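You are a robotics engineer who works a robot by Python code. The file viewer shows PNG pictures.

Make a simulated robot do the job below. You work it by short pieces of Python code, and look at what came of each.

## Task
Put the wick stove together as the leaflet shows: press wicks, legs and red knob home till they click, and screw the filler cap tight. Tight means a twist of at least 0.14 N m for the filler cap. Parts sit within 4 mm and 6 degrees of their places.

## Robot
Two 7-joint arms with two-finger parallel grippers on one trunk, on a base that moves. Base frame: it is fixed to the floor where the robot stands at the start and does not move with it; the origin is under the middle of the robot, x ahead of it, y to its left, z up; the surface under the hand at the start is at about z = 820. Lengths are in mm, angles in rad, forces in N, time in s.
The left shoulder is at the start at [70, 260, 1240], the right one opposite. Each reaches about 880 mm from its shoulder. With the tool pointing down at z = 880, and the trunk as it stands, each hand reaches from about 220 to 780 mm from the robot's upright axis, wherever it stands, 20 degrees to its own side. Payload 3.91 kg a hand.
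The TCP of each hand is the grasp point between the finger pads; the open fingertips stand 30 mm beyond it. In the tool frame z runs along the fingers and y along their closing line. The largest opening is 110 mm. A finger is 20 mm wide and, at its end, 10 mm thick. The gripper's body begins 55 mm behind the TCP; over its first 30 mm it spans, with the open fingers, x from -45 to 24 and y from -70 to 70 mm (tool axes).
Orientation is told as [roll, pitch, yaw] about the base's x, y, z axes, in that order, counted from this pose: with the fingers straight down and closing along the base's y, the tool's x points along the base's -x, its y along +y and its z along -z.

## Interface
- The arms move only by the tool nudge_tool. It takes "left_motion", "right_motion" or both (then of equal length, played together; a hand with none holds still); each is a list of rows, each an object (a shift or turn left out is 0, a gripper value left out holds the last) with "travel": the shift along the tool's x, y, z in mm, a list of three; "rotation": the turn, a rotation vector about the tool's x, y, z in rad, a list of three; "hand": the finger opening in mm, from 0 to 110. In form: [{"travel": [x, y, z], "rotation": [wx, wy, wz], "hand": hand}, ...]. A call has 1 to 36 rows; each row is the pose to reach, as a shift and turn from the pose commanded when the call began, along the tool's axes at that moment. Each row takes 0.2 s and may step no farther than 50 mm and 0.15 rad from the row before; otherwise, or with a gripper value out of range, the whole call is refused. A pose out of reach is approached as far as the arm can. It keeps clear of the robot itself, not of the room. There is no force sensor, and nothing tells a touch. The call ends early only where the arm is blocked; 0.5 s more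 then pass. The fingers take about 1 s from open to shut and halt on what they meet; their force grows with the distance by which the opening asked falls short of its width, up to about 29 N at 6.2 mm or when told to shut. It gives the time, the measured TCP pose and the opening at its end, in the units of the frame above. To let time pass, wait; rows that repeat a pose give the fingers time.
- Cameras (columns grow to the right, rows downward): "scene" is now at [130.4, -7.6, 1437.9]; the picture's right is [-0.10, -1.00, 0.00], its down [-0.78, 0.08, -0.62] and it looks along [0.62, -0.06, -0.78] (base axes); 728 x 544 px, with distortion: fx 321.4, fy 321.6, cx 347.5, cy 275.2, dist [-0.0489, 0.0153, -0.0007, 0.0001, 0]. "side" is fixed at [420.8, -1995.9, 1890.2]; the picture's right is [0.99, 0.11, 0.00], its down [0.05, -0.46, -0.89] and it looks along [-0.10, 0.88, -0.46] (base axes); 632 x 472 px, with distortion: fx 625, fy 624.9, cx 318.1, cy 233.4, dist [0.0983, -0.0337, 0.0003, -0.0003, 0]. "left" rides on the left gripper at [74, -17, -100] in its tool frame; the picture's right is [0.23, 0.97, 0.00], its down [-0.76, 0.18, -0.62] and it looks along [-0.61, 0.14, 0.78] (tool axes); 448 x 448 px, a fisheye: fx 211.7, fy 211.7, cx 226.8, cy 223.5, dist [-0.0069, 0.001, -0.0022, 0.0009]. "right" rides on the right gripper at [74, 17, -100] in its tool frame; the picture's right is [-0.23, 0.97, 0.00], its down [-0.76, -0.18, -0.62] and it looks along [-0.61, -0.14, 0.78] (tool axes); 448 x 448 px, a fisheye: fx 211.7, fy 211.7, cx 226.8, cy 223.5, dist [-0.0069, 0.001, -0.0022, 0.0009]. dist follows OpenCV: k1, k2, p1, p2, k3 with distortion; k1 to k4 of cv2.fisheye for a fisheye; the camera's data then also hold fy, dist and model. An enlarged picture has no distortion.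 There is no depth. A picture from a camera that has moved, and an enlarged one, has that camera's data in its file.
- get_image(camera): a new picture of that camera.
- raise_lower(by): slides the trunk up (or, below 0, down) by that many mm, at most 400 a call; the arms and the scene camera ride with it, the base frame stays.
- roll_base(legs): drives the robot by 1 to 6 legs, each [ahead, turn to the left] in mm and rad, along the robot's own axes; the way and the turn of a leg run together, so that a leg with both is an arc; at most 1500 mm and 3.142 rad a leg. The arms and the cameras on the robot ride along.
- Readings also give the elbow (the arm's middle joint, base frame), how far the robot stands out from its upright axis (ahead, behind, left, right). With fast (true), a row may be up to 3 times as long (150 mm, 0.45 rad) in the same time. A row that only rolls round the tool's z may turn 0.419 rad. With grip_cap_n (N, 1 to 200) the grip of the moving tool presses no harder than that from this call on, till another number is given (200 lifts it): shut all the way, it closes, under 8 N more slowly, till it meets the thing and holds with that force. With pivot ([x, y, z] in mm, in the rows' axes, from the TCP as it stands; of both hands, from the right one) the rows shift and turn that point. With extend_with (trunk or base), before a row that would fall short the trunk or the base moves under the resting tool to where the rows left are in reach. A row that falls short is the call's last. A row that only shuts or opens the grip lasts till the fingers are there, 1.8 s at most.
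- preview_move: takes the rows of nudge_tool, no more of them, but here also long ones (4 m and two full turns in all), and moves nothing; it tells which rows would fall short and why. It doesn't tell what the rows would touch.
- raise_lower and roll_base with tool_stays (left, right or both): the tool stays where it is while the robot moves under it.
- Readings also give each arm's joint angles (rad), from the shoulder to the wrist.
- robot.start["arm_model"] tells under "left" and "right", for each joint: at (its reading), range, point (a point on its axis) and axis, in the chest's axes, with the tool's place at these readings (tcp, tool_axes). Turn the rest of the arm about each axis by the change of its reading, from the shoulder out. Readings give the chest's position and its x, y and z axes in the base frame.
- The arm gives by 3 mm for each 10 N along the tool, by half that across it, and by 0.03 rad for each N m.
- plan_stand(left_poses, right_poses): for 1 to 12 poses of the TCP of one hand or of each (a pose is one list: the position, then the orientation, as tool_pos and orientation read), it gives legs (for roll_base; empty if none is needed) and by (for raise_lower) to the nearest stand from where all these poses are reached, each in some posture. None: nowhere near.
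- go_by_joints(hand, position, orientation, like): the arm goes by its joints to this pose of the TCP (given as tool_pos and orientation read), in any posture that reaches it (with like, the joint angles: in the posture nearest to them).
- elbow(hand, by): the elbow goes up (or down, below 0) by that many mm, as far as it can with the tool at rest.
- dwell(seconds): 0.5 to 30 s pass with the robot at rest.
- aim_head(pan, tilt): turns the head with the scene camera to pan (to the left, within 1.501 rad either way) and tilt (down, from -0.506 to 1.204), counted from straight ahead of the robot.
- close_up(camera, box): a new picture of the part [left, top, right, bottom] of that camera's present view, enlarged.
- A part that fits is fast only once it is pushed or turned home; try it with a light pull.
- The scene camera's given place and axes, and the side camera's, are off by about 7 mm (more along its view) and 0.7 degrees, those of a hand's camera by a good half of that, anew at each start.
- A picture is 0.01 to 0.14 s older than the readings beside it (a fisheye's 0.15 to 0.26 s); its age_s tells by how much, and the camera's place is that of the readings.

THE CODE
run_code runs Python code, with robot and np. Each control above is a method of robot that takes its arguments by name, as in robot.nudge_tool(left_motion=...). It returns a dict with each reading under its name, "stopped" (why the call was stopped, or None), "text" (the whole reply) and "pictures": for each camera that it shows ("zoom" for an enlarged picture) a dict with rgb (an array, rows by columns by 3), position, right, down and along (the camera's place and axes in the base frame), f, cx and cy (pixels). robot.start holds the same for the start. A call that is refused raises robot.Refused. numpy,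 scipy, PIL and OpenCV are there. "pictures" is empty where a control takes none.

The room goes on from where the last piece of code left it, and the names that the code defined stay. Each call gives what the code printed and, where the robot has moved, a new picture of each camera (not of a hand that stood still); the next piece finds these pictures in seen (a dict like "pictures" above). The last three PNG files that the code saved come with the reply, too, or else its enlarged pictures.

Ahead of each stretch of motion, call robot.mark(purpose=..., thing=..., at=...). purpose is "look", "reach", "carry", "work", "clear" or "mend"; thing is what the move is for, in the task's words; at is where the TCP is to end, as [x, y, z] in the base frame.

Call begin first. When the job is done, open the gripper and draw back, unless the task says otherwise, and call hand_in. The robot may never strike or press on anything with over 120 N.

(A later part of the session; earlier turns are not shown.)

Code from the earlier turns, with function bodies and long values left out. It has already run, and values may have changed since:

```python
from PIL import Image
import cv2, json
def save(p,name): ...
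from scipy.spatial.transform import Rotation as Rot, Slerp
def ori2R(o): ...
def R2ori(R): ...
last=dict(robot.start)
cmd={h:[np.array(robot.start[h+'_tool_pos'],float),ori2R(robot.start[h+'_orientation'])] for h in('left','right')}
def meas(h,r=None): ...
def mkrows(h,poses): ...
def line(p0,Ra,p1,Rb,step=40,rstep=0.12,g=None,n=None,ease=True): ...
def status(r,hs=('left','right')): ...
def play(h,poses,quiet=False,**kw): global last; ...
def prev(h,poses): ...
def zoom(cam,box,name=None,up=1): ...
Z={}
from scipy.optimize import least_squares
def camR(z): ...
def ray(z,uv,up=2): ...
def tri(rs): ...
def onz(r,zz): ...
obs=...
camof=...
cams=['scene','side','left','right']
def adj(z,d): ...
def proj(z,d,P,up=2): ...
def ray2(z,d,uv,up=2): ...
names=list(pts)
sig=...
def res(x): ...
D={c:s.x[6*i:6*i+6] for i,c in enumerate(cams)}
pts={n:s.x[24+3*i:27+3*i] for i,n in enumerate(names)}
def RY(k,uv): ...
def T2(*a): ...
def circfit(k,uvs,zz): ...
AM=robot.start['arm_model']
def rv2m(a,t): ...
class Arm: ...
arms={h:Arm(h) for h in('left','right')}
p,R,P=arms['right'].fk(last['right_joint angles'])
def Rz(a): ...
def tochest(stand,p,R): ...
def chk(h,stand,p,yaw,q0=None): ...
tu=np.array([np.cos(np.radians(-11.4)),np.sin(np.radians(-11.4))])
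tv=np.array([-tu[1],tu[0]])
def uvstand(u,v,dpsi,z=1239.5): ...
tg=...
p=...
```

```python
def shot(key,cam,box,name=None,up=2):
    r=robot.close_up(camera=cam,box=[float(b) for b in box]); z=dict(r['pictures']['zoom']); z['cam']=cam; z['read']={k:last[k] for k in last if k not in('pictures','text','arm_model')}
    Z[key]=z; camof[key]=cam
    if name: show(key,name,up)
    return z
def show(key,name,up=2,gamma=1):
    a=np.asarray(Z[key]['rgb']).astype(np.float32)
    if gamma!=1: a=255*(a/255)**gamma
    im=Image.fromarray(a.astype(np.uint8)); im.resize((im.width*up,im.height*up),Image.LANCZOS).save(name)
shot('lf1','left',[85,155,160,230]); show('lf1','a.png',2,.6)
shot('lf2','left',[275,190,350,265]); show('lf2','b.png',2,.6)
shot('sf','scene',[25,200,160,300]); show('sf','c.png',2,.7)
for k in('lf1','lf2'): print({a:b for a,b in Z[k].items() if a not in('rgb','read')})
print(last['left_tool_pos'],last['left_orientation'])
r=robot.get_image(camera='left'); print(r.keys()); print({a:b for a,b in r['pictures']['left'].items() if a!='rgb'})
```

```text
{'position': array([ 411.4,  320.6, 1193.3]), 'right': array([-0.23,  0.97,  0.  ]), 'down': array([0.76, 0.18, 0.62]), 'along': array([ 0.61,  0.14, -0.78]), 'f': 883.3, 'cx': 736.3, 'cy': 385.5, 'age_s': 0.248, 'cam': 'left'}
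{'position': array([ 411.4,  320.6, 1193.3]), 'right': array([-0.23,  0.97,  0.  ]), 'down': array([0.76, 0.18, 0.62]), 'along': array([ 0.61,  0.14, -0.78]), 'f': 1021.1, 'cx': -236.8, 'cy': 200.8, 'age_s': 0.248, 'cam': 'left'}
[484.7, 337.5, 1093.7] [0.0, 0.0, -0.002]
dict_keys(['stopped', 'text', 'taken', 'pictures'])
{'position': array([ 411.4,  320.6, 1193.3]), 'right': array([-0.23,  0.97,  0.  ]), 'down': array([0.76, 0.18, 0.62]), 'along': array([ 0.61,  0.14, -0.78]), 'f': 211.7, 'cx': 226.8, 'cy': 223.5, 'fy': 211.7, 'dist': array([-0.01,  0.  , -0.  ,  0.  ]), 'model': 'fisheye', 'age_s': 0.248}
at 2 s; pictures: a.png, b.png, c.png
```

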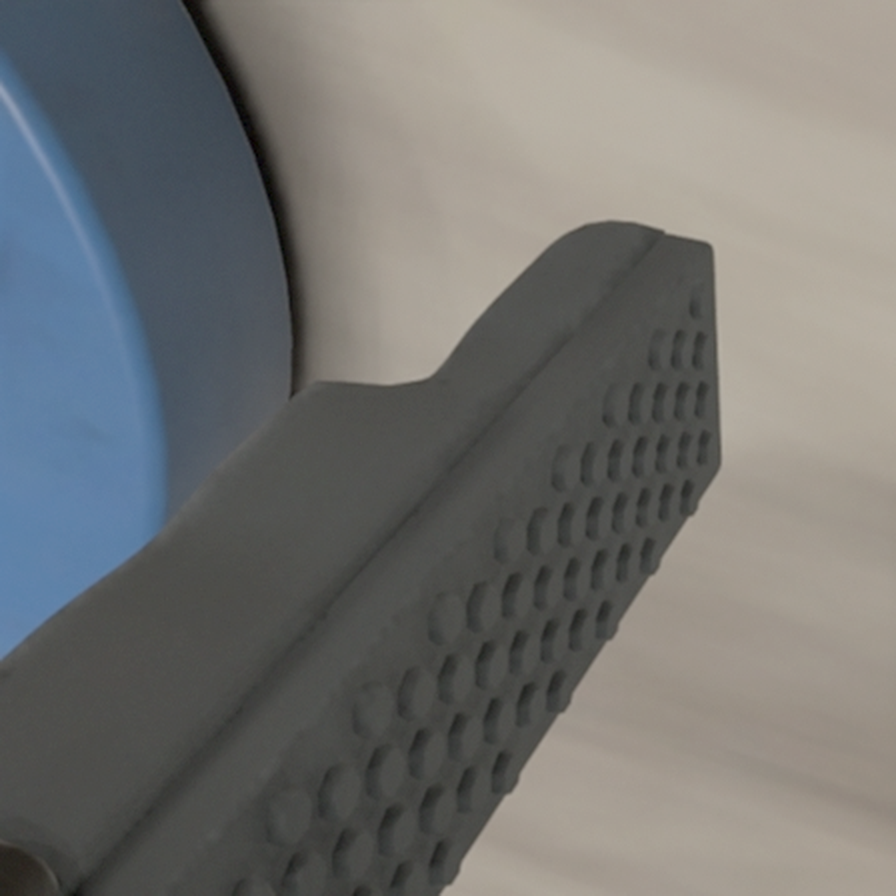

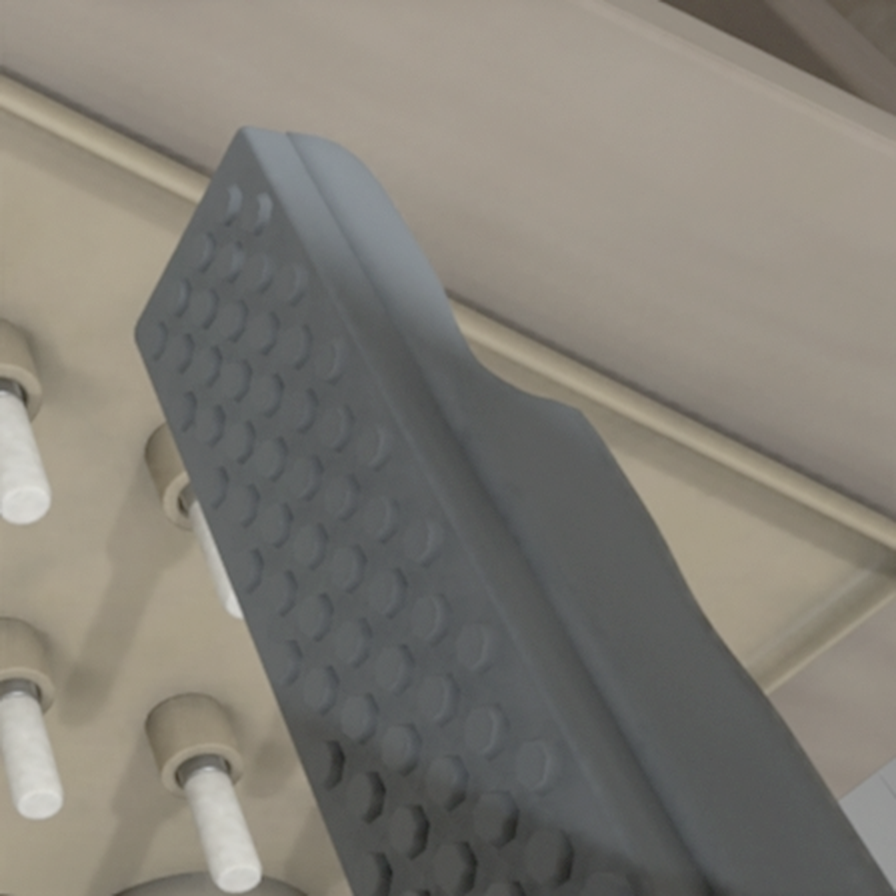

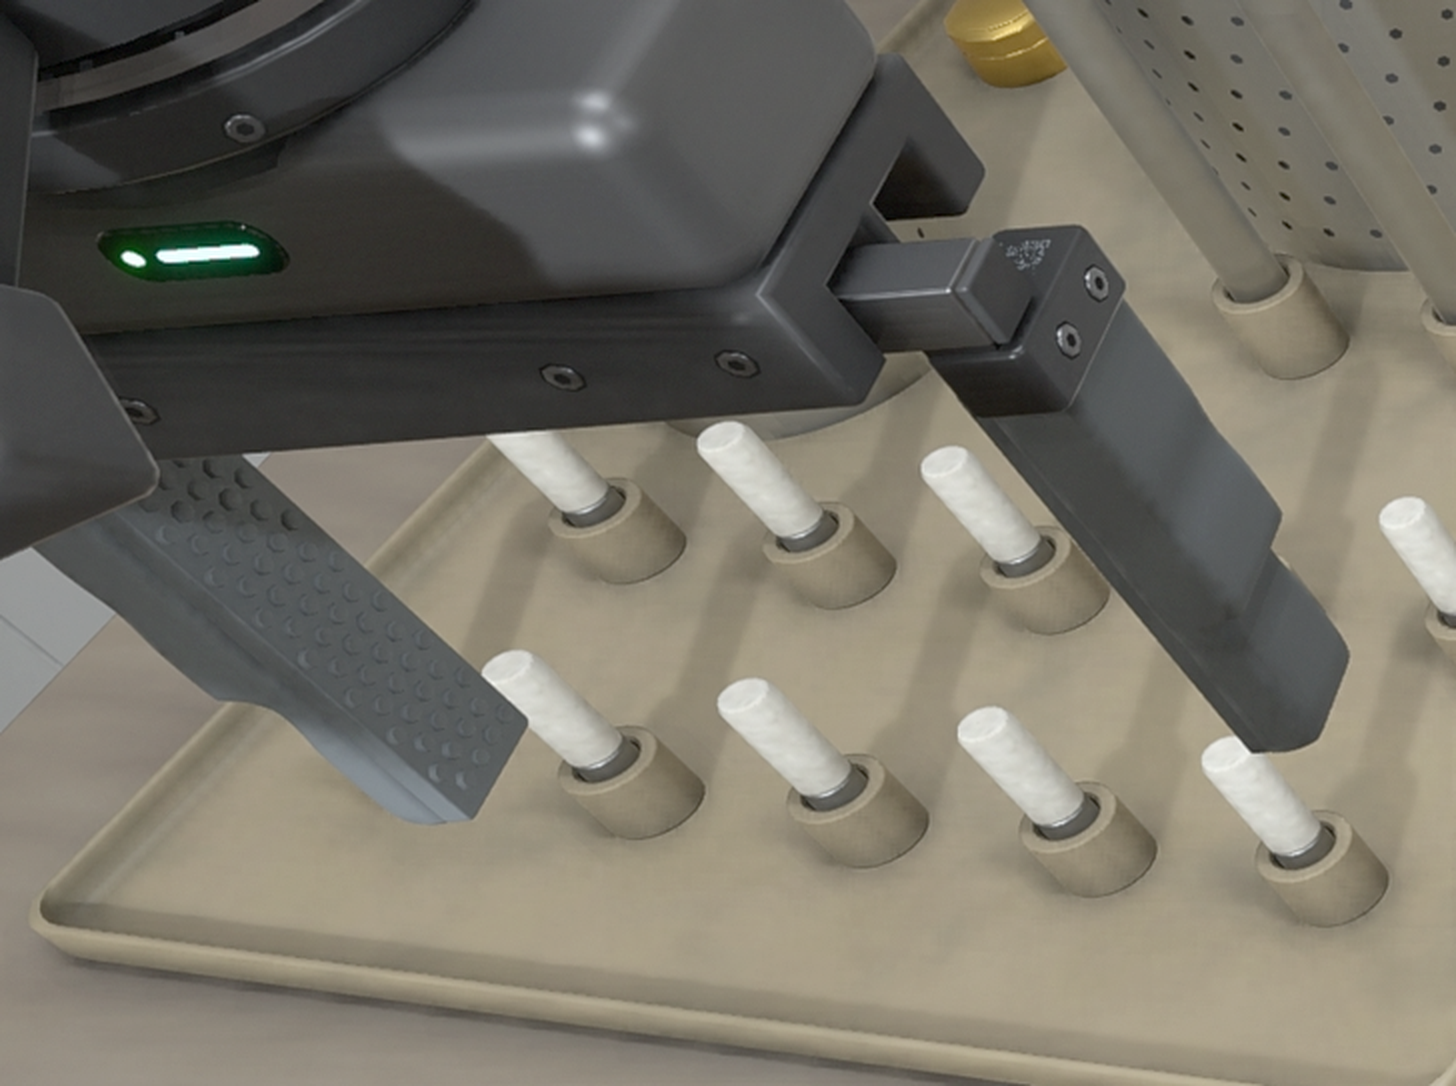

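```python
obs['lf1']=dict(Fmp=(713,243),Fmm=(721,468)); obs['lf2']=dict(Fpp=(243,125),Fpm=(133,333)); obs['sf']=dict(LFpp=(473,820),LFpm=(529,720),LFmp=(1252,752))
for k in Z:
    if 'read' not in Z[k]:
        Z[k]['cam']=camof[k]; Z[k]['read']={a:last[a] for a in last if a not in('pictures','text','arm_model')}
st=uvstand(112,400,-45); a=np.arctan2(st[1],st[0]); d=np.hypot(st[0],st[1]); print(st,a,d)
robot.mark(purpose='reach',thing='red knob',at=[1036,596,858])
r=robot.roll_base(legs=[[0,float(a)],[float(d),0],[0,float(st[2]-a)]]); last=r; print(r['text'])
for h in cmd: cmd[h]=list(meas(h))
```

```text
(np.float64(188.8533077092833), np.float64(369.9708477262266), np.float64(-0.9843656981248018), 1239.5) 1.0988200889808324 415.38415954390945
clock: 12.2
left_tool_pos: [738.1, 149.9, 1093.4]
left_orientation: [0.0, -0.001, -0.992]
left_grip_width: 110.2
left_joint angles: [2.087, 0.805, -1.934, 1.946, -1.461, 0.335, 2.665]
left_elbow: [792.0, 382.3, 1371.3]
right_tool_pos: [284.0, -105.2, 1101.8]
right_orientation: [-0.001, 0.0, -1.001]
right_grip_width: 110.0
right_joint angles: [2.501, 0.209, -2.555, 2.138, -0.552, 0.459, -3.004]
right_elbow: [93.9, -69.3, 1525.1]
trunk travel left (down, up): [-750.0, 190.0]
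robot x, y, heading: [192.3, 372.1, -0.991]
stands out: [535.0, 284.0, 588.0, 394.0]
chest position: [191.6, 368.6, 1241.2]
chest axes: [[0.5472, -0.837, -0.0002], [0.837, 0.5472, 0.0002], [-0.0001, -0.0003, 1.0]]
head pan, tilt: [-0.098, 0.902]
at 12 s; pictures: scene, right, left, side
```

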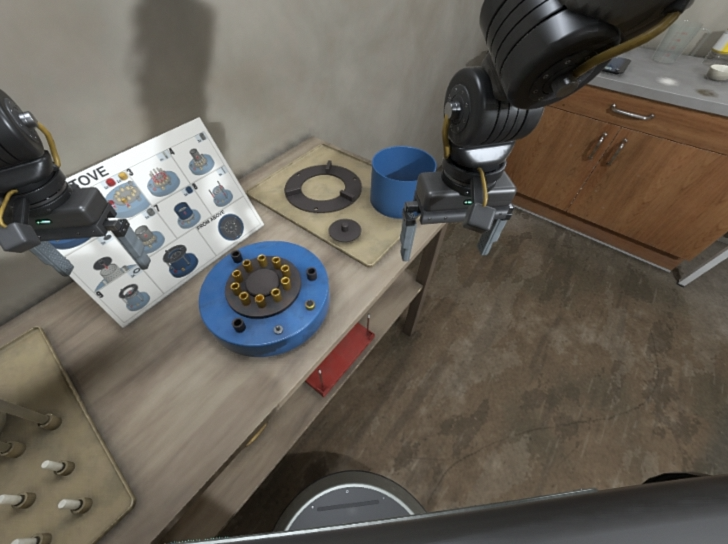

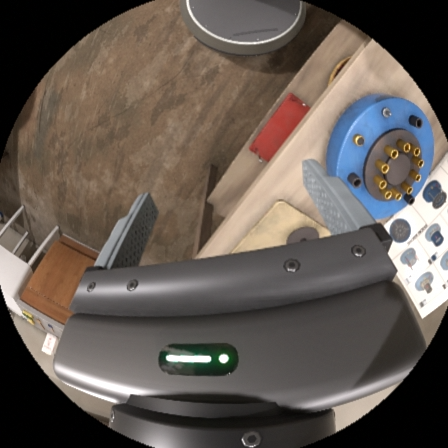

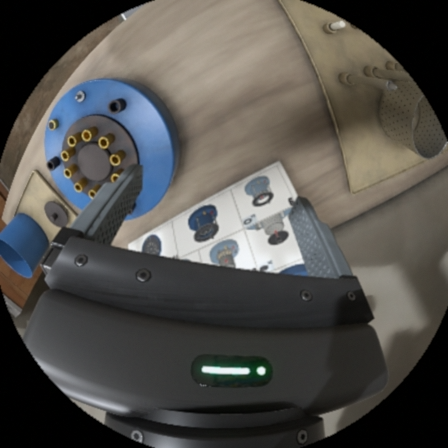

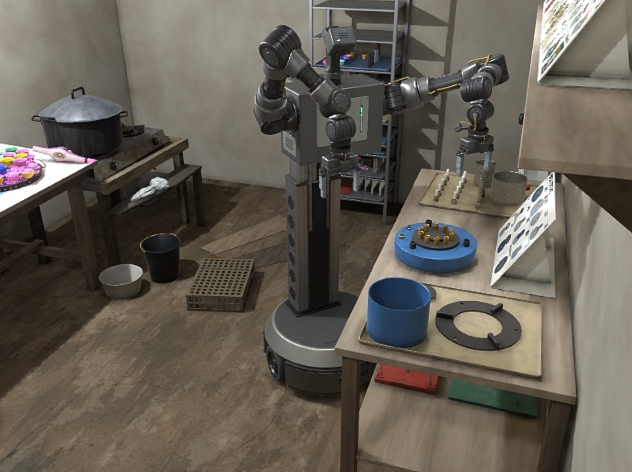

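```python
from scipy.ndimage import map_coordinates, gaussian_filter
shot('s1_tank','scene',[192,235,338,360]); shot('s1_l','left',[40,75,150,200]); shot('s1_r','right',[335,95,440,215])
def rect(key,P,half=14,res=.1,d=None):
    z=Z[key]; d=D[camof[key]] if d is None else d
    g=np.arange(-half,half+res/2,res); X,Y=np.meshgrid(g,g)
    W=np.stack([P[0]+X.ravel(),P[1]+Y.ravel(),np.full(X.size,P[2])],1)
    uv=proj(z,d,W,up=1); im=np.asarray(z['rgb']).astype(np.float32)
    out=cv2.remap(im,uv[:,0].reshape(X.shape).astype(np.float32),uv[:,1].reshape(X.shape).astype(np.float32),cv2.INTER_CUBIC,borderValue=0)
    return np.clip(out,0,255),g
def ringfind(key,P,r0,kind='ridge',half=16,search=6,w=1.3,d=None):
    res=.1; im,g=rect(key,P,half,res,d); L=np.log(im[...,:2].mean(2)+12)
    L=gaussian_filter(L,1.5); th=np.linspace(0,2*np.pi,48,endpoint=False); cs,sn=np.cos(th),np.sin(th)
    def samp(cx,cy,r): return map_coordinates(L,[(cy[...,None]+r*sn+half)/res,(cx[...,None]+r*cs+half)/res],order=1,mode='nearest')
    def score(cx,cy):
        if kind=='ridge': v=np.minimum(samp(cx,cy,r0)-samp(cx,cy,r0-w),.8)+np.minimum(samp(cx,cy,r0)-samp(cx,cy,r0+w),.8)
        elif kind=='up': v=np.minimum(samp(cx,cy,r0+w/2)-samp(cx,cy,r0-w/2),.8)
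        elif kind=='down': v=np.minimum(samp(cx,cy,r0-w/2)-samp(cx,cy,r0+w/2),.8)
        return v.mean(-1)
    c=np.zeros(2)
    for s,st in((search,.3),(.45,.03)):
        gg=np.arange(-s,s+1e-6,st); X,Y=np.meshgrid(gg+c[0],gg+c[1]); S=score(X,Y); i=S.argmax(); c=np.array([X.flat[i],Y.flat[i]]); sc=S.flat[i]
    Q=np.array([P[0]+c[0],P[1]+c[1],P[2]])
    vis=np.ascontiguousarray(im.astype(np.uint8)); cv2.circle(vis,tuple(np.round((c+half)/res*16).astype(int).tolist()),int(r0/res*16),(255,0,0),1,cv2.LINE_AA,4)
    return Q,sc,vis
def mosaic(ims,name,ncol=5,size=200):
    ims=[cv2.resize(i,(size,size),interpolation=cv2.INTER_AREA) for i in ims]
    while len(ims)%ncol: ims.append(np.zeros_like(ims[0]))
    Image.fromarray(np.vstack([np.hstack(ims[i:i+ncol]) for i in range(0,len(ims),ncol)])).save(name)
ims=[]
for key in('sc_tank','s1_tank','s1_l','s1_r'):
    for n in ['T%d'%i for i in range(10)]+['Sf','Sl','Sr','fi']:
        if n[0]=='T': Q,sc,v=ringfind(key,pts[n],7.2)
        elif n[0]=='S': Q,sc,v=ringfind(key,pts[n],6.9,'up',w=1)
        else: Q,sc,v=ringfind(key,pts[n],7.2,'up',w=1)
        ims.append(v); print(key,n,(Q-pts[n])[:2],round(sc,2),end=' | ')
    print()
mosaic(ims,'a.png',7,190)
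```

```text
sc_tank T0 [-0.69  0.06] 0.94 | sc_tank T1 [-0.87  0.15] 0.97 | sc_tank T2 [-0.93 -0.09] 1.0 | sc_tank T3 [-1.02  0.15] 0.96 | sc_tank T4 [-1.38  0.27] 0.95 | sc_tank T5 [-1.17 -0.12] 0.89 | sc_tank T6 [-1.11  0.15] 0.97 | sc_tank T7 [-1.26 -0.06] 0.79 | sc_tank T8 [-0.87 -0.06] 0.94 | sc_tank T9 [-0.81  0.09] 0.99 | sc_tank Sf [-0.66  0.12] 0.79 | sc_tank Sl [-0.93  0.21] 0.79 | sc_tank Sr [-1.11  0.21] 0.74 | sc_tank fi [-0.15  0.09] 0.8 | 
s1_tank T0 [-2.07  2.34] 0.96 | s1_tank T1 [-2.28  2.37] 0.99 | s1_tank T2 [-2.49  2.34] 0.98 | s1_tank T3 [-2.43  2.58] 0.95 | s1_tank T4 [-2.61  2.7 ] 0.95 | s1_tank T5 [-2.49  2.55] 0.91 | s1_tank T6 [-2.28  2.58] 0.96 | s1_tank T7 [-2.4   2.07] 0.77 | s1_tank T8 [-2.1   2.16] 0.98 | s1_tank T9 [-2.19  2.25] 0.98 | s1_tank Sf [-2.31  2.25] 0.78 | s1_tank Sl [-1.77  2.49] 0.76 | s1_tank Sr [-2.16  2.31] 0.67 | s1_tank fi [-1.2   2.13] 0.79 | 
s1_l T0 [-6.45 -3.09] 0.17 | s1_l T1 [ 5.76 -5.67] 0.17 | s1_l T2 [ 3.24 -3.03] 0.17 | s1_l T3 [ 5.76 -3.  ] 0.08 | s1_l T4 [ 5.04 -4.8 ] 0.1 | s1_l T5 [ 5.37 -2.4 ] 0.12 | s1_l T6 [ 5.97 -2.01] 0.14 | s1_l T7 [4.44 3.99] 0.17 | s1_l T8 [-6.45 -2.88] 0.6 | s1_l T9 [-6.45 -2.82] 0.55 | s1_l Sf [-6.45 -6.45] 0.0 | s1_l Sl [-6.45 -1.68] 0.47 | s1_l Sr [-6.45 -6.33] 0.14 | s1_l fi [4.86 6.45] 0.11 | 
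s1_r T0 [-3.27 -0.36] 0.49 | s1_r T1 [-3.96 -0.45] 0.5 | s1_r T2 [-4.35 -0.06] 0.4 | s1_r T3 [-4.59  0.15] 0.42 | s1_r T4 [-4.53  0.45] 0.51 | s1_r T5 [-3.93  0.15] 0.55 | s1_r T6 [-3.27  0.15] 0.68 | s1_r T7 [-3.03 -0.21] 0.6 | s1_r T8 [-2.61 -0.51] 0.66 | s1_r T9 [-3.03 -0.36] 0.65 | s1_r Sf [-4.05 -0.75] 0.39 | s1_r Sl [-2.46  0.21] 0.66 | s1_r Sr [-4.65  0.54] 0.45 | s1_r fi [-2.58  0.75] 0.39 |
at 12 s; pictures: a.png
```

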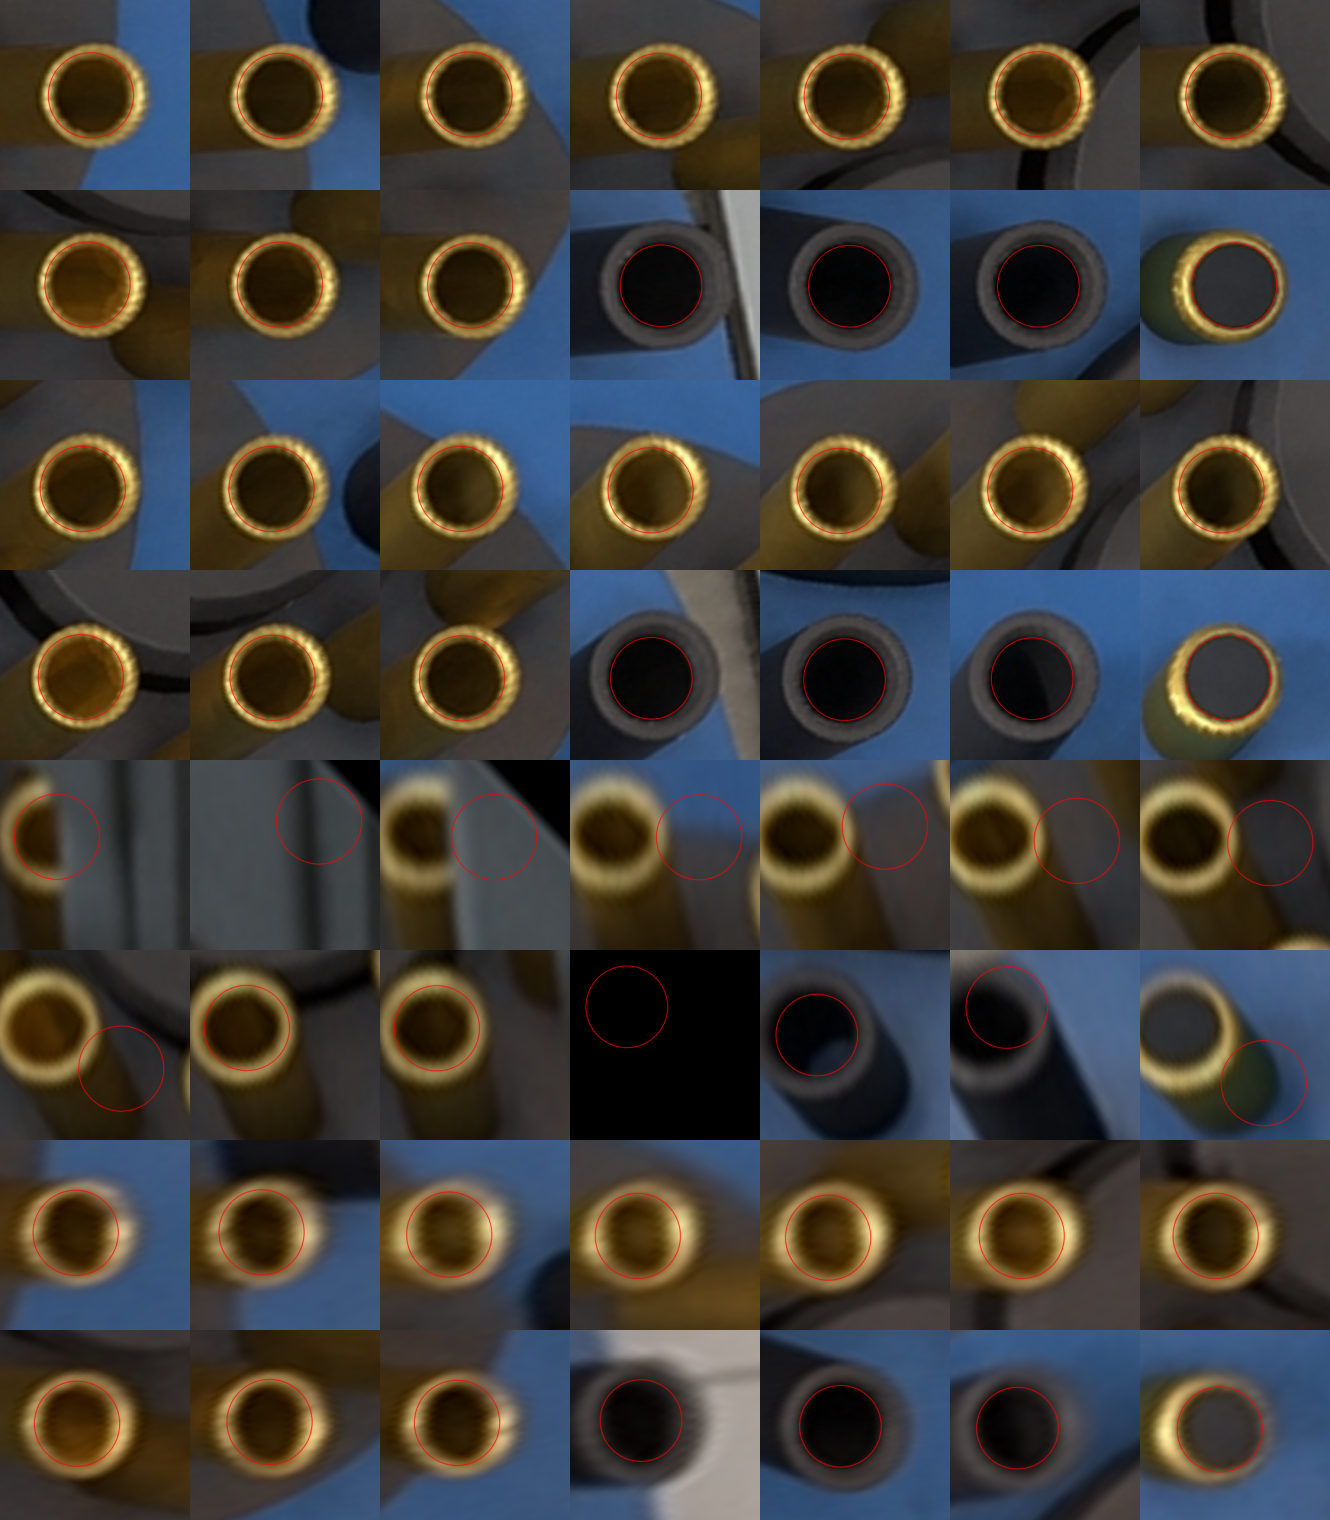

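```python
TN=['T%d'%i for i in range(10)]
def findfeat(key,n,P=None,search=4,**k):
    P=pts[n] if P is None else P
    if n[0]=='T': return ringfind(key,P,7.7,w=2.0,search=search,**k)
    if n[0]=='S': return ringfind(key,P,7.3,'up',w=1.4,search=search,**k)
    if n=='fi': return ringfind(key,P,7.2,'up',w=1.2,search=search,**k)
def autoobs(key,ns,off=(0,0),search=4,thr=.3):
    ims=[]; o=obs.setdefault(key,{})
    for n in ns:
        Q,sc,v=findfeat(key,n,pts[n]+np.r_[off,0],search); ims.append(v)
        if sc>thr: o[n]=tuple(proj(Z[key],D[camof[key]],Q)[0])
        print(n,(Q-pts[n])[:2],round(float(sc),2),end=' | ')
    print(); return ims
ims=autoobs('sc_tank',TN+['Sf','Sl','Sr','fi'])+autoobs('s1_tank',TN+['Sf','Sl','Sr','fi'],(-2,2))+autoobs('s1_l',TN[3:]+['Sl','fi'],(-9,-3))+autoobs('s1_r',TN+['Sf','Sl','Sr','fi'],(-3,0))
mosaic(ims,'a.png',10,120)
for k in Z:
    z=Z[k]
    if z['cam'] in('left','right'):
        p,R=meas(z['cam'],z['read']); print(k,R.T@(z['position']-p),np.round((R.T@camR(z)).T.ravel(),4).tolist())
```

```text
T0 [-0.07  0.17] 1.54 | T1 [-0.19  0.35] 1.58 | T2 [-0.25 -0.07] 1.58 | T3 [-0.61  0.05] 1.6 | T4 [-0.73 -0.01] 1.6 | T5 [-0.61 -0.1 ] 1.6 | T6 [-0.85 -0.01] 1.6 | T7 [-0.97  0.02] 1.54 | T8 [-0.49  0.26] 1.6 | T9 [-0.25  0.23] 1.58 | Sf [-0.79 -0.19] 0.8 | Sl [-1.39 -0.19] 0.8 | Sr [-1.15  0.11] 0.8 | fi [-0.22 -0.01] 0.8 | 
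T0 [-1.74  2.17] 1.59 | T1 [-1.8   2.14] 1.58 | T2 [-2.04  2.02] 1.57 | T3 [-2.13  2.23] 1.57 | T4 [-2.46  2.29] 1.58 | T5 [-2.4   2.44] 1.57 | T6 [-2.1   2.59] 1.6 | T7 [-2.01  2.26] 1.56 | T8 [-1.95  2.38] 1.6 | T9 [-1.65  2.38] 1.59 | Sf [-2.52  1.96] 0.8 | Sl [-1.68  2.14] 0.8 | Sr [-2.25  2.5 ] 0.77 | fi [-1.23  2.05] 0.8 | 
T3 [-8.8  -3.28] 0.93 | T4 [-9.22 -3.07] 1.07 | T5 [-9.1 -3.1] 1.28 | T6 [-8.65 -2.74] 1.41 | T7 [-8.11 -2.89] 1.44 | T8 [-7.48 -2.83] 1.48 | T9 [-7.15 -2.89] 1.35 | Sl [-6.94 -1.66] 0.69 | fi [-9.4  -2.83] 0.59 | 
T0 [-2.98 -0.34] 1.0 | T1 [-3.76 -0.34] 1.02 | T2 [-4.15 -0.07] 0.89 | T3 [-4.3   0.17] 0.93 | T4 [-4.27  0.23] 1.14 | T5 [-3.79  0.17] 1.19 | T6 [-3.25  0.11] 1.38 | T7 [-2.95 -0.19] 1.31 | T8 [-2.5  -0.34] 1.29 | T9 [-2.77 -0.34] 1.18 | Sf [-3.88 -0.85] 0.46 | Sl [-2.47 -0.04] 0.75 | Sr [-4.69  0.32] 0.55 | fi [-2.59  0.77] 0.45 | 
r_tank [  72.72   17.43 -101.22] [-0.2255, 0.9742, -0.0006, -0.7623, -0.1769, -0.6225, -0.6066, -0.1399, 0.7826]
l_tray [ 73.27 -17.05 -99.6 ] [0.2293, 0.9733, -0.0001, -0.762, 0.1795, -0.6222, -0.6056, 0.1428, 0.7829]
l_tank [ 73.27 -17.05 -99.6 ] [0.2293, 0.9733, -0.0001, -0.762, 0.1795, -0.6222, -0.6056, 0.1428, 0.7829]
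r_rt [  72.72   17.43 -101.22] [-0.2255, 0.9742, -0.0006, -0.7623, -0.1769, -0.6225, -0.6066, -0.1399, 0.7826]
lf1 [ 73.27 -17.05 -99.6 ] [0.2293, 0.9733, -0.0001, -0.762, 0.1795, -0.6222, -0.6056, 0.1428, 0.7829]
lf2 [ 73.27 -17.05 -99.6 ] [0.2293, 0.9733, -0.0001, -0.762, 0.1795, -0.6222, -0.6056, 0.1428, 0.7829]
s1_l [ 71.71 -18.3  -99.87] [0.2275, 0.9738, -0.001, -0.7621, 0.1774, -0.6226, -0.6061, 0.1424, 0.7825]
s1_r [  74.09   16.25 -100.22] [-0.2263, 0.9741, -0.0006, -0.7625, -0.1776, -0.6221, -0.6061, -0.1403, 0.7829]
at 12 s; pictures: a.png
```

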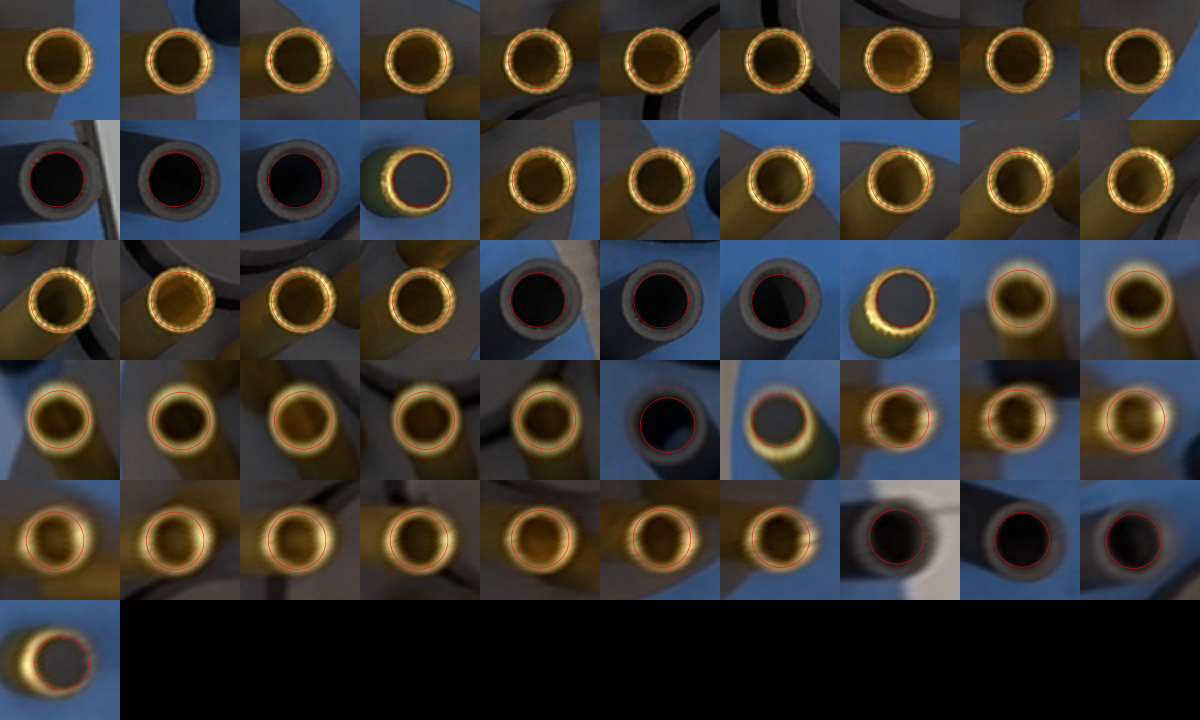

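```python
def orth(M):
    U,_,V=np.linalg.svd(M); return U@V
MN={'left':(np.array([74.,-17,-100]),orth(np.array([[.2276,.9738,0],[-.7621,.178,-.6225],[-.6062,.1417,.7826]]).T)),
    'right':(np.array([74.,17,-100]),orth(np.array([[-.2276,.9738,0],[-.7621,-.178,-.6225],[-.6062,-.1417,.7826]]).T))}
def rvm(v):
    t=np.sqrt(v@v)
    return np.eye(3) if t<1e-12 else rv2m(v/t,t)
def toolpose(z,h=None):
    # fused tool pose for the stop of picture z
    h=h or z['cam']; p,R=meas(h,z['read'])
    if z['cam']==h:
        Rc=camR(z)@MN[h][1].T; pc=z['position']-Rc@MN[h][0]
        R=orth(R+Rc); p=(p+pc)/2
    return p,R
def stopid(z): return round(z['read']['clock'],1)
TP={}
def tp0(h,z):
    k=(h,stopid(z))
    if k not in TP or (z['cam']==h and not TP[k][2]): TP[k]=(*toolpose(z,h),z['cam']==h)
    return TP[k]
S={'m_'+c:D[c].copy() for c in cams}
S['fing']=np.array([9.,30.,0.])
S['tankdim']=np.array([54,106,117.3,117.3,912.4,900.2,890.4,894.5,np.radians(-36),np.radians(-196),np.radians(124)]) # R_T,R_S,R_fi,R_sp,zT,zS,zfi,zsp,aS,afi,asp
S['tank0']=np.array([612.15,-28.8,np.radians(16.7)])
for n in names:
    if n[0] in 'ABL': S['p_'+n]=pts[n].copy()
epoch=0
for z in Z.values(): z.setdefault('epoch',0)
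def tankpt(S,n,ep):
    d=S['tankdim'];t=S['tank%d'%ep]
    if n[0]=='T': r,zz,a=d[0],d[4],-np.radians(36)*int(n[1])
    elif n[0]=='S': r,zz,a=d[1],d[5],d[8]+np.radians({'f':0,'l':120,'r':-120}[n[1]])
    elif n=='fi': r,zz,a=d[2],d[6],d[9]
    elif n=='sp': r,zz,a=d[3],d[7],d[10]
    return np.array([t[0]+r*np.cos(a+t[2]),t[1]+r*np.sin(a+t[2]),zz])
def istank(n): return n in('fi','sp','Sf','Sl','Sr') or (n[0]=='T' and n[1:].isdigit())
Z6=np.zeros(6)
def toolS(S,h,z):
    p,R,_=tp0(h,z); n=S.get('n_%s_%s'%(h,stopid(z)),Z6); return p+n[:3],rvm(n[3:])@R
def mountS(S,h):
    m=S['m_'+h]; return MN[h][0]+MN[h][1]@m[:3],MN[h][1]@rvm(m[3:])
def campose(S,z):
    c=z['cam']
    if c in MN:
        p,R=toolS(S,c,z); o,Q=mountS(S,c); return p+R@o,R@Q
    if '_R' not in z: z['_R']=camR(z)
    m=S['m_'+c]; n=S.get('n_%s_%s'%(c,stopid(z)),Z6) if c=='scene' else Z6
    return z['position']+z['_R']@m[:3]+n[:3],rvm(n[3:])@z['_R']@rvm(m[3:])
def prj(z,o,R,P,up=2):
    q=(np.atleast_2d(P)-o)@R
    return (np.stack([q[:,0]/q[:,2]*z['f']+z['cx'],q[:,1]/q[:,2]*z['f']+z['cy']],1)+.5)*up-.5
def ptS(S,n,z):
    if istank(n): return tankpt(S,n,z['epoch'])
    if n[0]=='F' or n[:2] in('LF','RF'):
        h=z['cam'] if n[0]=='F' else {'L':'left','R':'right'}[n[0]]; f=S['fing']; sy,sx=[1 if c=='p' else -1 for c in n[-2:]]
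        p,R=toolS(S,h,z); return p+R@np.array([sx*f[0],sy*(z['read'][h+'_grip_width']/2+f[2]),f[1]])
    return S.get('p_'+n)
groups=[[n for n in names if n[0] in 'AB'],['L0','L1','L2']]
def residS(S,detail=False):
    r=[S['m_'+c]/sig[c] for c in cams]; r.append((S['fing']-[9.5,30,0])/[1,.5,.5])
    for k in S:
        if k[:2]=='n_': r.append(S[k]/np.array([.6,.6,.6,.0008,.0008,.0008]))
    for k,o in obs.items():
        z=Z[k]; P=[(ptS(S,n,z),uv) for n,uv in o.items()]; P=[a for a in P if a[0] is not None]
        if not P: continue
        e=(prj(z,*campose(S,z),np.array([a[0] for a in P]))-np.array([a[1] for a in P]))
        if detail: print(k,np.round(np.sqrt((e**2).mean()),2),end=' ; ')
        r.append(e.ravel()/z.get('sig',1.5))
    for g in groups:
        zz=np.array([S['p_'+n][2] for n in g]); r.append((zz-zz.mean())/.2)
    return np.concatenate(r)
def BA(free=None,verbose=True):
    for k,o in obs.items():
        z=Z[k]
        if z['cam'] in MN: tp0(z['cam'],z)
    for k,o in obs.items():
        z=Z[k]
        if z['cam']!='side': S.setdefault('n_%s_%s'%(z['cam'],stopid(z)),np.zeros(6))
        for n in o:
            if n[:2] in('LF','RF'): S.setdefault('n_%s_%s'%({'L':'left','R':'right'}[n[0]],stopid(z)),np.zeros(6))
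    keys=[k for k in S if free is None or free(k)]; idx=np.cumsum([0]+[len(S[k]) for k in keys])
    def unpack(x):
        T=dict(S); T.update({k:x[idx[i]:idx[i+1]] for i,k in enumerate(keys)}); return T
    s=least_squares(lambda x:residS(unpack(x)),np.concatenate([S[k] for k in keys]),x_scale='jac',loss='soft_l1',f_scale=2,max_nfev=25)
    S.update({k:v.copy() for k,v in unpack(s.x).items()})
    sd=np.sqrt(np.diag(np.linalg.pinv(s.jac.T@s.jac,1e-14))); global SD; SD={k:sd[idx[i]:idx[i+1]] for i,k in enumerate(keys)}
    if verbose:
        residS(S,True); print('\ncost',s.cost,len(s.fun))
        for k in keys:
            if k[:2]=='m_': print(k,S[k][:3],np.degrees(S[k][3:]),'sd',SD[k][:3],np.degrees(SD[k][3:]))
            elif k[:4] in('tank','fing'): print(k,S[k],'sd',SD[k])
import time; t=time.time(); BA(); print(time.time()-t)
for k in S:
    if k[:2]=='n_': print(k,S[k][:3],S[k][3:]*1000)
print(mountS(S,'left')[0])
```

```text
sc_tank 0.74 ; sd_tank 0.71 ; r_tank 1.07 ; sc_tray 0.54 ; sd_tray 0.58 ; l_tray 0.83 ; lf1 0.22 ; lf2 0.52 ; sf 0.51 ; s1_tank 0.45 ; s1_l 0.85 ; s1_r 0.46 ; 
cost 33.66088921163276 292
m_scene [-0.59 -2.02  3.19] [ 0.03 -0.22  0.82] sd [1.38 1.24 1.29] [0.11 0.12 0.08]
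m_side [-6.01 -1.88  7.14] [0.51 0.33 0.24] sd [3.84 2.82 5.42] [0.07 0.1  0.11]
m_left [3.65 0.43 2.68] [-0.2   0.23  0.26] sd [0.41 0.43 0.68] [0.11 0.14 0.06]
m_right [0.43 2.78 1.07] [-0.26  0.02  0.02] sd [1.19 1.45 1.42] [0.18 0.16 0.14]
fing [ 9.71 30.06  0.82] sd [0.07 0.49 0.21]
tankdim [ 54.01 105.82 116.85 116.76 914.52 902.28 892.89 897.1   -0.63  -3.42   2.16] sd [0.14 0.26 0.33 0.36 1.08 1.11 1.14 1.2  0.   0.   0.  ]
tank0 [611.58 -27.65   0.29] sd [0.63 0.64 0.  ]
3.053447723388672
n_scene_2.1 [-0.18  0.14 -0.06] [ 0.37  0.26 -0.24]
n_right_2.1 [ 0.21 -0.31 -0.03] [-0.1  -0.04 -0.32]
n_left_2.1 [-0.54 -0.34  0.11] [-0.08 -0.17 -0.14]
n_scene_12.2 [ 0.02 -0.27  0.07] [-0.37  0.05  0.16]
n_left_12.2 [ 0.37  0.53 -0.22] [ 0.22 -0.11  0.23]
n_right_12.2 [0.21 0.22 0.11] [-0.03 -0.11  0.31]
[ 72.87 -12.99 -98.17]
at 12 s; pictures: none, as the robot has not moved
```

```python
def Ry(yaw): return ori2R([0,0,yaw])
def yawof(R): return R2ori(R)[2]
def smooth(h,wps,vmax=42,wmax=.13,rad=35,g=None,ramp=(.45,.8),tail=(.7,.35),start=None):
    """wps: list of (pos,yaw or None). rounded corners, eased ends. tool stays vertical."""
    p0,Rs=start or cmd[h]; y0=yawof(Rs)
    if wps[0][1] is not None and abs(y0-wps[0][1])>np.pi+.3: y0+=2*np.pi*np.round((wps[0][1]-y0)/2/np.pi)
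    k=vmax/wmax; W=[np.r_[p0,y0*k]]
    for p,y in wps: W.append(np.r_[p,W[-1][3] if y is None else y*k])
    nrm=lambda d:max(np.linalg.norm(d[:3]),abs(d[3]))
    pts_=[W[0]]
    for i in range(1,len(W)-1):
        a,b,c=W[i-1],W[i],W[i+1]; rr=rad[i-1] if hasattr(rad,'__len__') else rad
        la,lc=nrm(b-a),nrm(c-b); A=b+(a-b)*min(rr/la,.5); C=b+(c-b)*min(rr/lc,.5)
        pts_+=[(1-t)**2*A+2*t*(1-t)*b+t*t*C for t in np.linspace(0,1,12)]
    pts_.append(W[-1]); pts_=np.array(pts_); s=np.r_[0,np.cumsum([nrm(d)+1e-9 for d in np.diff(pts_,axis=0)])]
    L=s[-1]
    for n in range(1,80):
        w=np.ones(n)
        for i,f in enumerate(ramp):
            if i<n: w[i]=min(w[i],f)
        for i,f in enumerate(tail[::-1]):
            if i<n: w[n-1-i]=min(w[n-1-i],f)
        if w.sum()*vmax>=L: break
    ss=np.cumsum(w)/w.sum()*L
    X=np.stack([np.interp(ss,s,pts_[:,j]) for j in range(4)],1)
    return [(x[:3],Ry(x[3]/k),g) for x in X]
def ok(h,poses):
    t=robot.preview_move(**{h+'_motion':mkrows(h,poses)})['text']
    return ('fall short' not in t or 'no row' in t.lower() or 'none' in t.lower()),t
P=smooth('left',[([900,400,1050],-.3),([1022,590,1020],.2),([1030,596,955],.2)],g=60)
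print(len(P),ok('left',P))
```

```text
16 (False, 'left hand would fall short: row 7, 8, 9, 10, 11, 12, 13, 14, 15, 16 (row 7: joint 3, 5 at its end (1 is at the shoulder); short by 29.0 mm and 0.07 rad; another posture of the arm reaches the last pose; with extend_with the robot looks for a place from which the rows are in reach)')
at 12 s; pictures: scene, side
```

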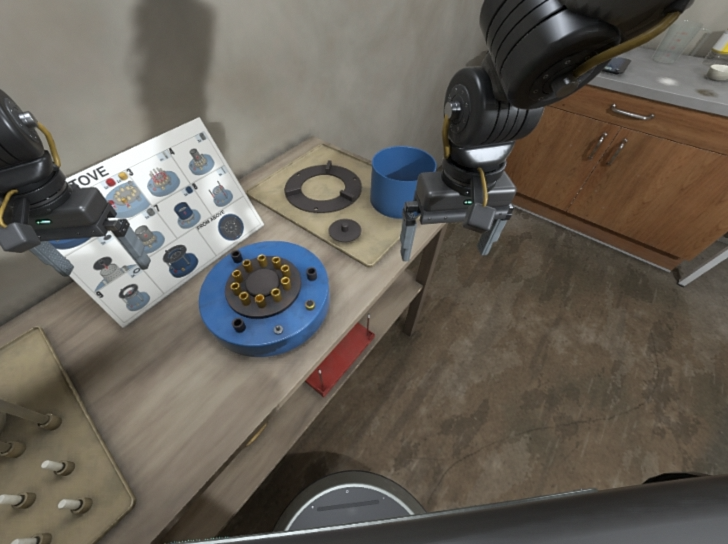

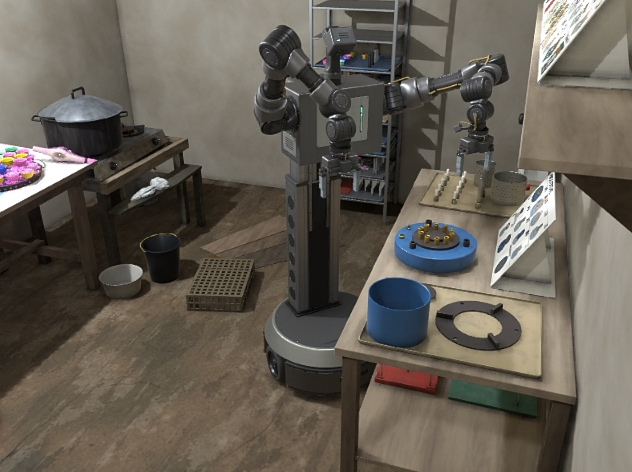

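```python
def pv(h,wps,dz=0,**k):
    poses=[(np.array(p,float)-[0,0,dz],Ry(y),None) for p,y in wps]
    t=robot.preview_move(**{h+'_motion':mkrows(h,poses)})['text']; return t
sh=np.array(last['chest position'])[:2]+Rz(-.991)[:2,:2]@[70,260]; print('shoulder',sh)
def cyc(zc):
    return [([880,280,zc+20],-.6),([1010,420,zc],-.1),([1036,596,zc],.2),([1036,596,858],.2),([1036,596,zc],.2),([1010,420,zc],-.1),([880,270,zc],-.6),([700,130,zc],-1.2),([521,46,zc-20],-1.5),([521,46,912],-1.5),([521,46,zc-20],-1.5),([700,130,zc],-1.2),([880,270,zc],-.6),([1010,420,zc],-.1),([975,612,zc],.5),([975,612,858],.5),([975,612,zc],.5),([1010,420,zc],-.1),([880,270,zc],-.6),([700,130,zc],-1.2),([495,-30,zc-20],-1.4),([495,-30,912],-1.4)]
for dz in (0,30,60):
    for zc in (985,):
        print(dz,zc,pv('left',cyc(zc),dz))
```

```text
shoulder [447.46 452.48]
0 985 left hand would fall short: row 15, 16, 21, 22 (row 15: joint 3, 5 at its end (1 is at the shoulder); short by 127.0 mm and 0.384 rad; another posture of the arm reaches the last pose; with extend_with the robot looks for a place from which the rows are in reach)
30 985 left hand would fall short: row 15, 16, 18, 21, 22 (row 15: joint 3, 5 at its end (1 is at the shoulder); short by 94.0 mm and 0.297 rad; another posture of the arm reaches the last pose; with extend_with the robot looks for a place from which the rows are in reach)
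60 985 every row is in reach
at 12 s; pictures: scene, side
```

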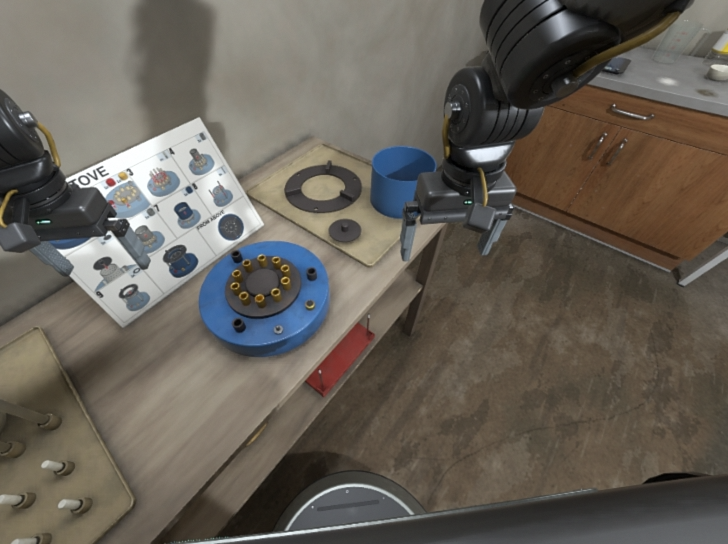

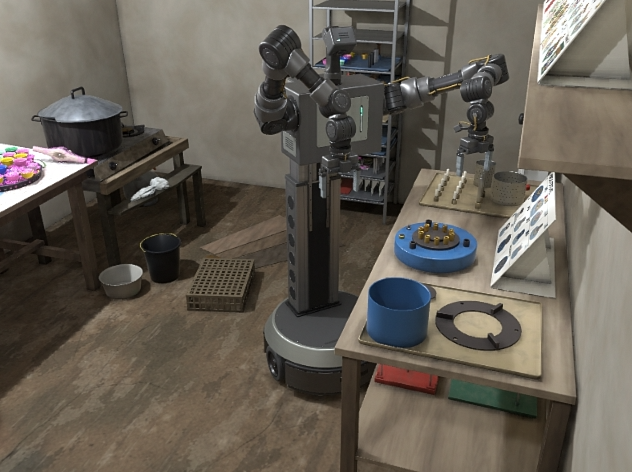

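```python
for dz in (50,70,80,95):
    for zc in (985,1000):
        print(dz,zc,pv('left',cyc(zc),dz)[:150])
for dz in (60,70,80):
    print(dz,pv('left',[([880,280,1005],-.6),([1010,420,985],-.1),([1036,596,985],.2),([1036,596,856],.2),([1046,598,856],.2),([1056,600,856],.2),([1066,600,856],.2)],dz)[:200])
```

```text
50 985 every row is in reach
50 1000 left hand would fall short: row 15, 16, 18, 21, 22 (row 15: joint 5 at its end (1 is at the shoulder); short by 92.0 mm and 0.297 rad; another posture
70 985 every row is in reach
70 1000 every row is in reach
80 985 every row is in reach
80 1000 every row is in reach
95 985 every row is in reach
95 1000 every row is in reach
60 every row is in reach
70 every row is in reach
80 every row is in reach
at 12 s; pictures: scene, side
```

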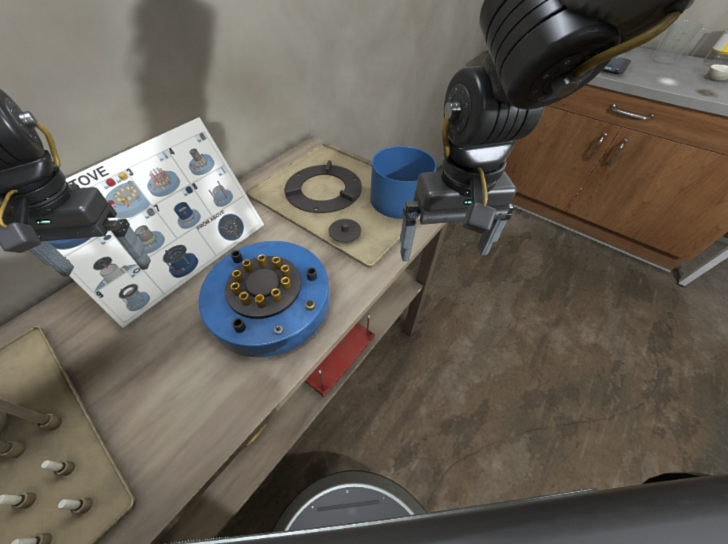

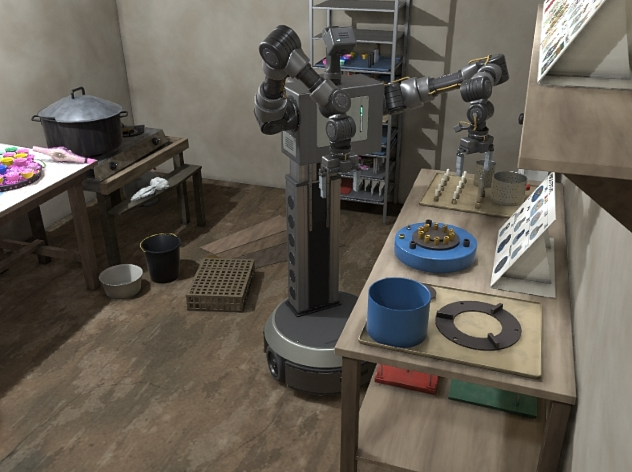

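```python
def go(h,poses,**kw):
    t=robot.preview_move(**{h+'_motion':mkrows(h,poses)})['text']
    if 'every row is in reach' not in t: raise RuntimeError(t)
    return play(h,poses,**kw)
robot.mark(purpose='reach',thing='red knob',at=[1036,596,858])
r=robot.raise_lower(by=85); last=r
for h in cmd: cmd[h]=list(meas(h))
status(r)
cmd['left'][1]=Ry(yawof(cmd['left'][1]))
P=smooth('left',[([880,290,1020],-.6),([1005,440,990],-.1),([1034,592,985],.2),([1034,596,940],.2)],g=60,rad=[70,70,25])
print(len(P)); r=go('left',P)
shot('k1','left',[170,130,290,250],'a.png')
```

```text
left pos [738.8, 147.9, 1178.2] ori [0.0, 0.0, -0.992] grip 110.2 cmd [ 738.8  147.9 1178.2] [ 0.    0.   -0.99] q [2.087, 0.805, -1.936, 1.944, -1.461, 0.333, 2.663] elb [794.7, 379.8, 1453.5]
right pos [283.6, -104.4, 1185.0] ori [-0.002, 0.002, -1.001] grip 110.0 cmd [ 283.6 -104.4 1185. ] [-0.  0. -1.] q [2.501, 0.208, -2.555, 2.138, -0.55, 0.459, -3.004] elb [94.7, -68.0, 1607.9]
clock 13.9 stopped None chest [192.1, 368.2, 1325.0]
17
left pos [1033.0, 598.8, 939.9] ori [0.004, -0.001, 0.203] grip 60.3 cmd [1034.  596.  940.] [0.  0.  0.2] q [1.431, 1.401, -2.168, 0.759, -0.998, 0.487, 2.274] elb [800.1, 583.3, 1294.4]
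clock 17.8 stopped None chest [190.8, 370.2, 1325.9]
at 18 s; pictures: scene, right, left, side, a.png
```

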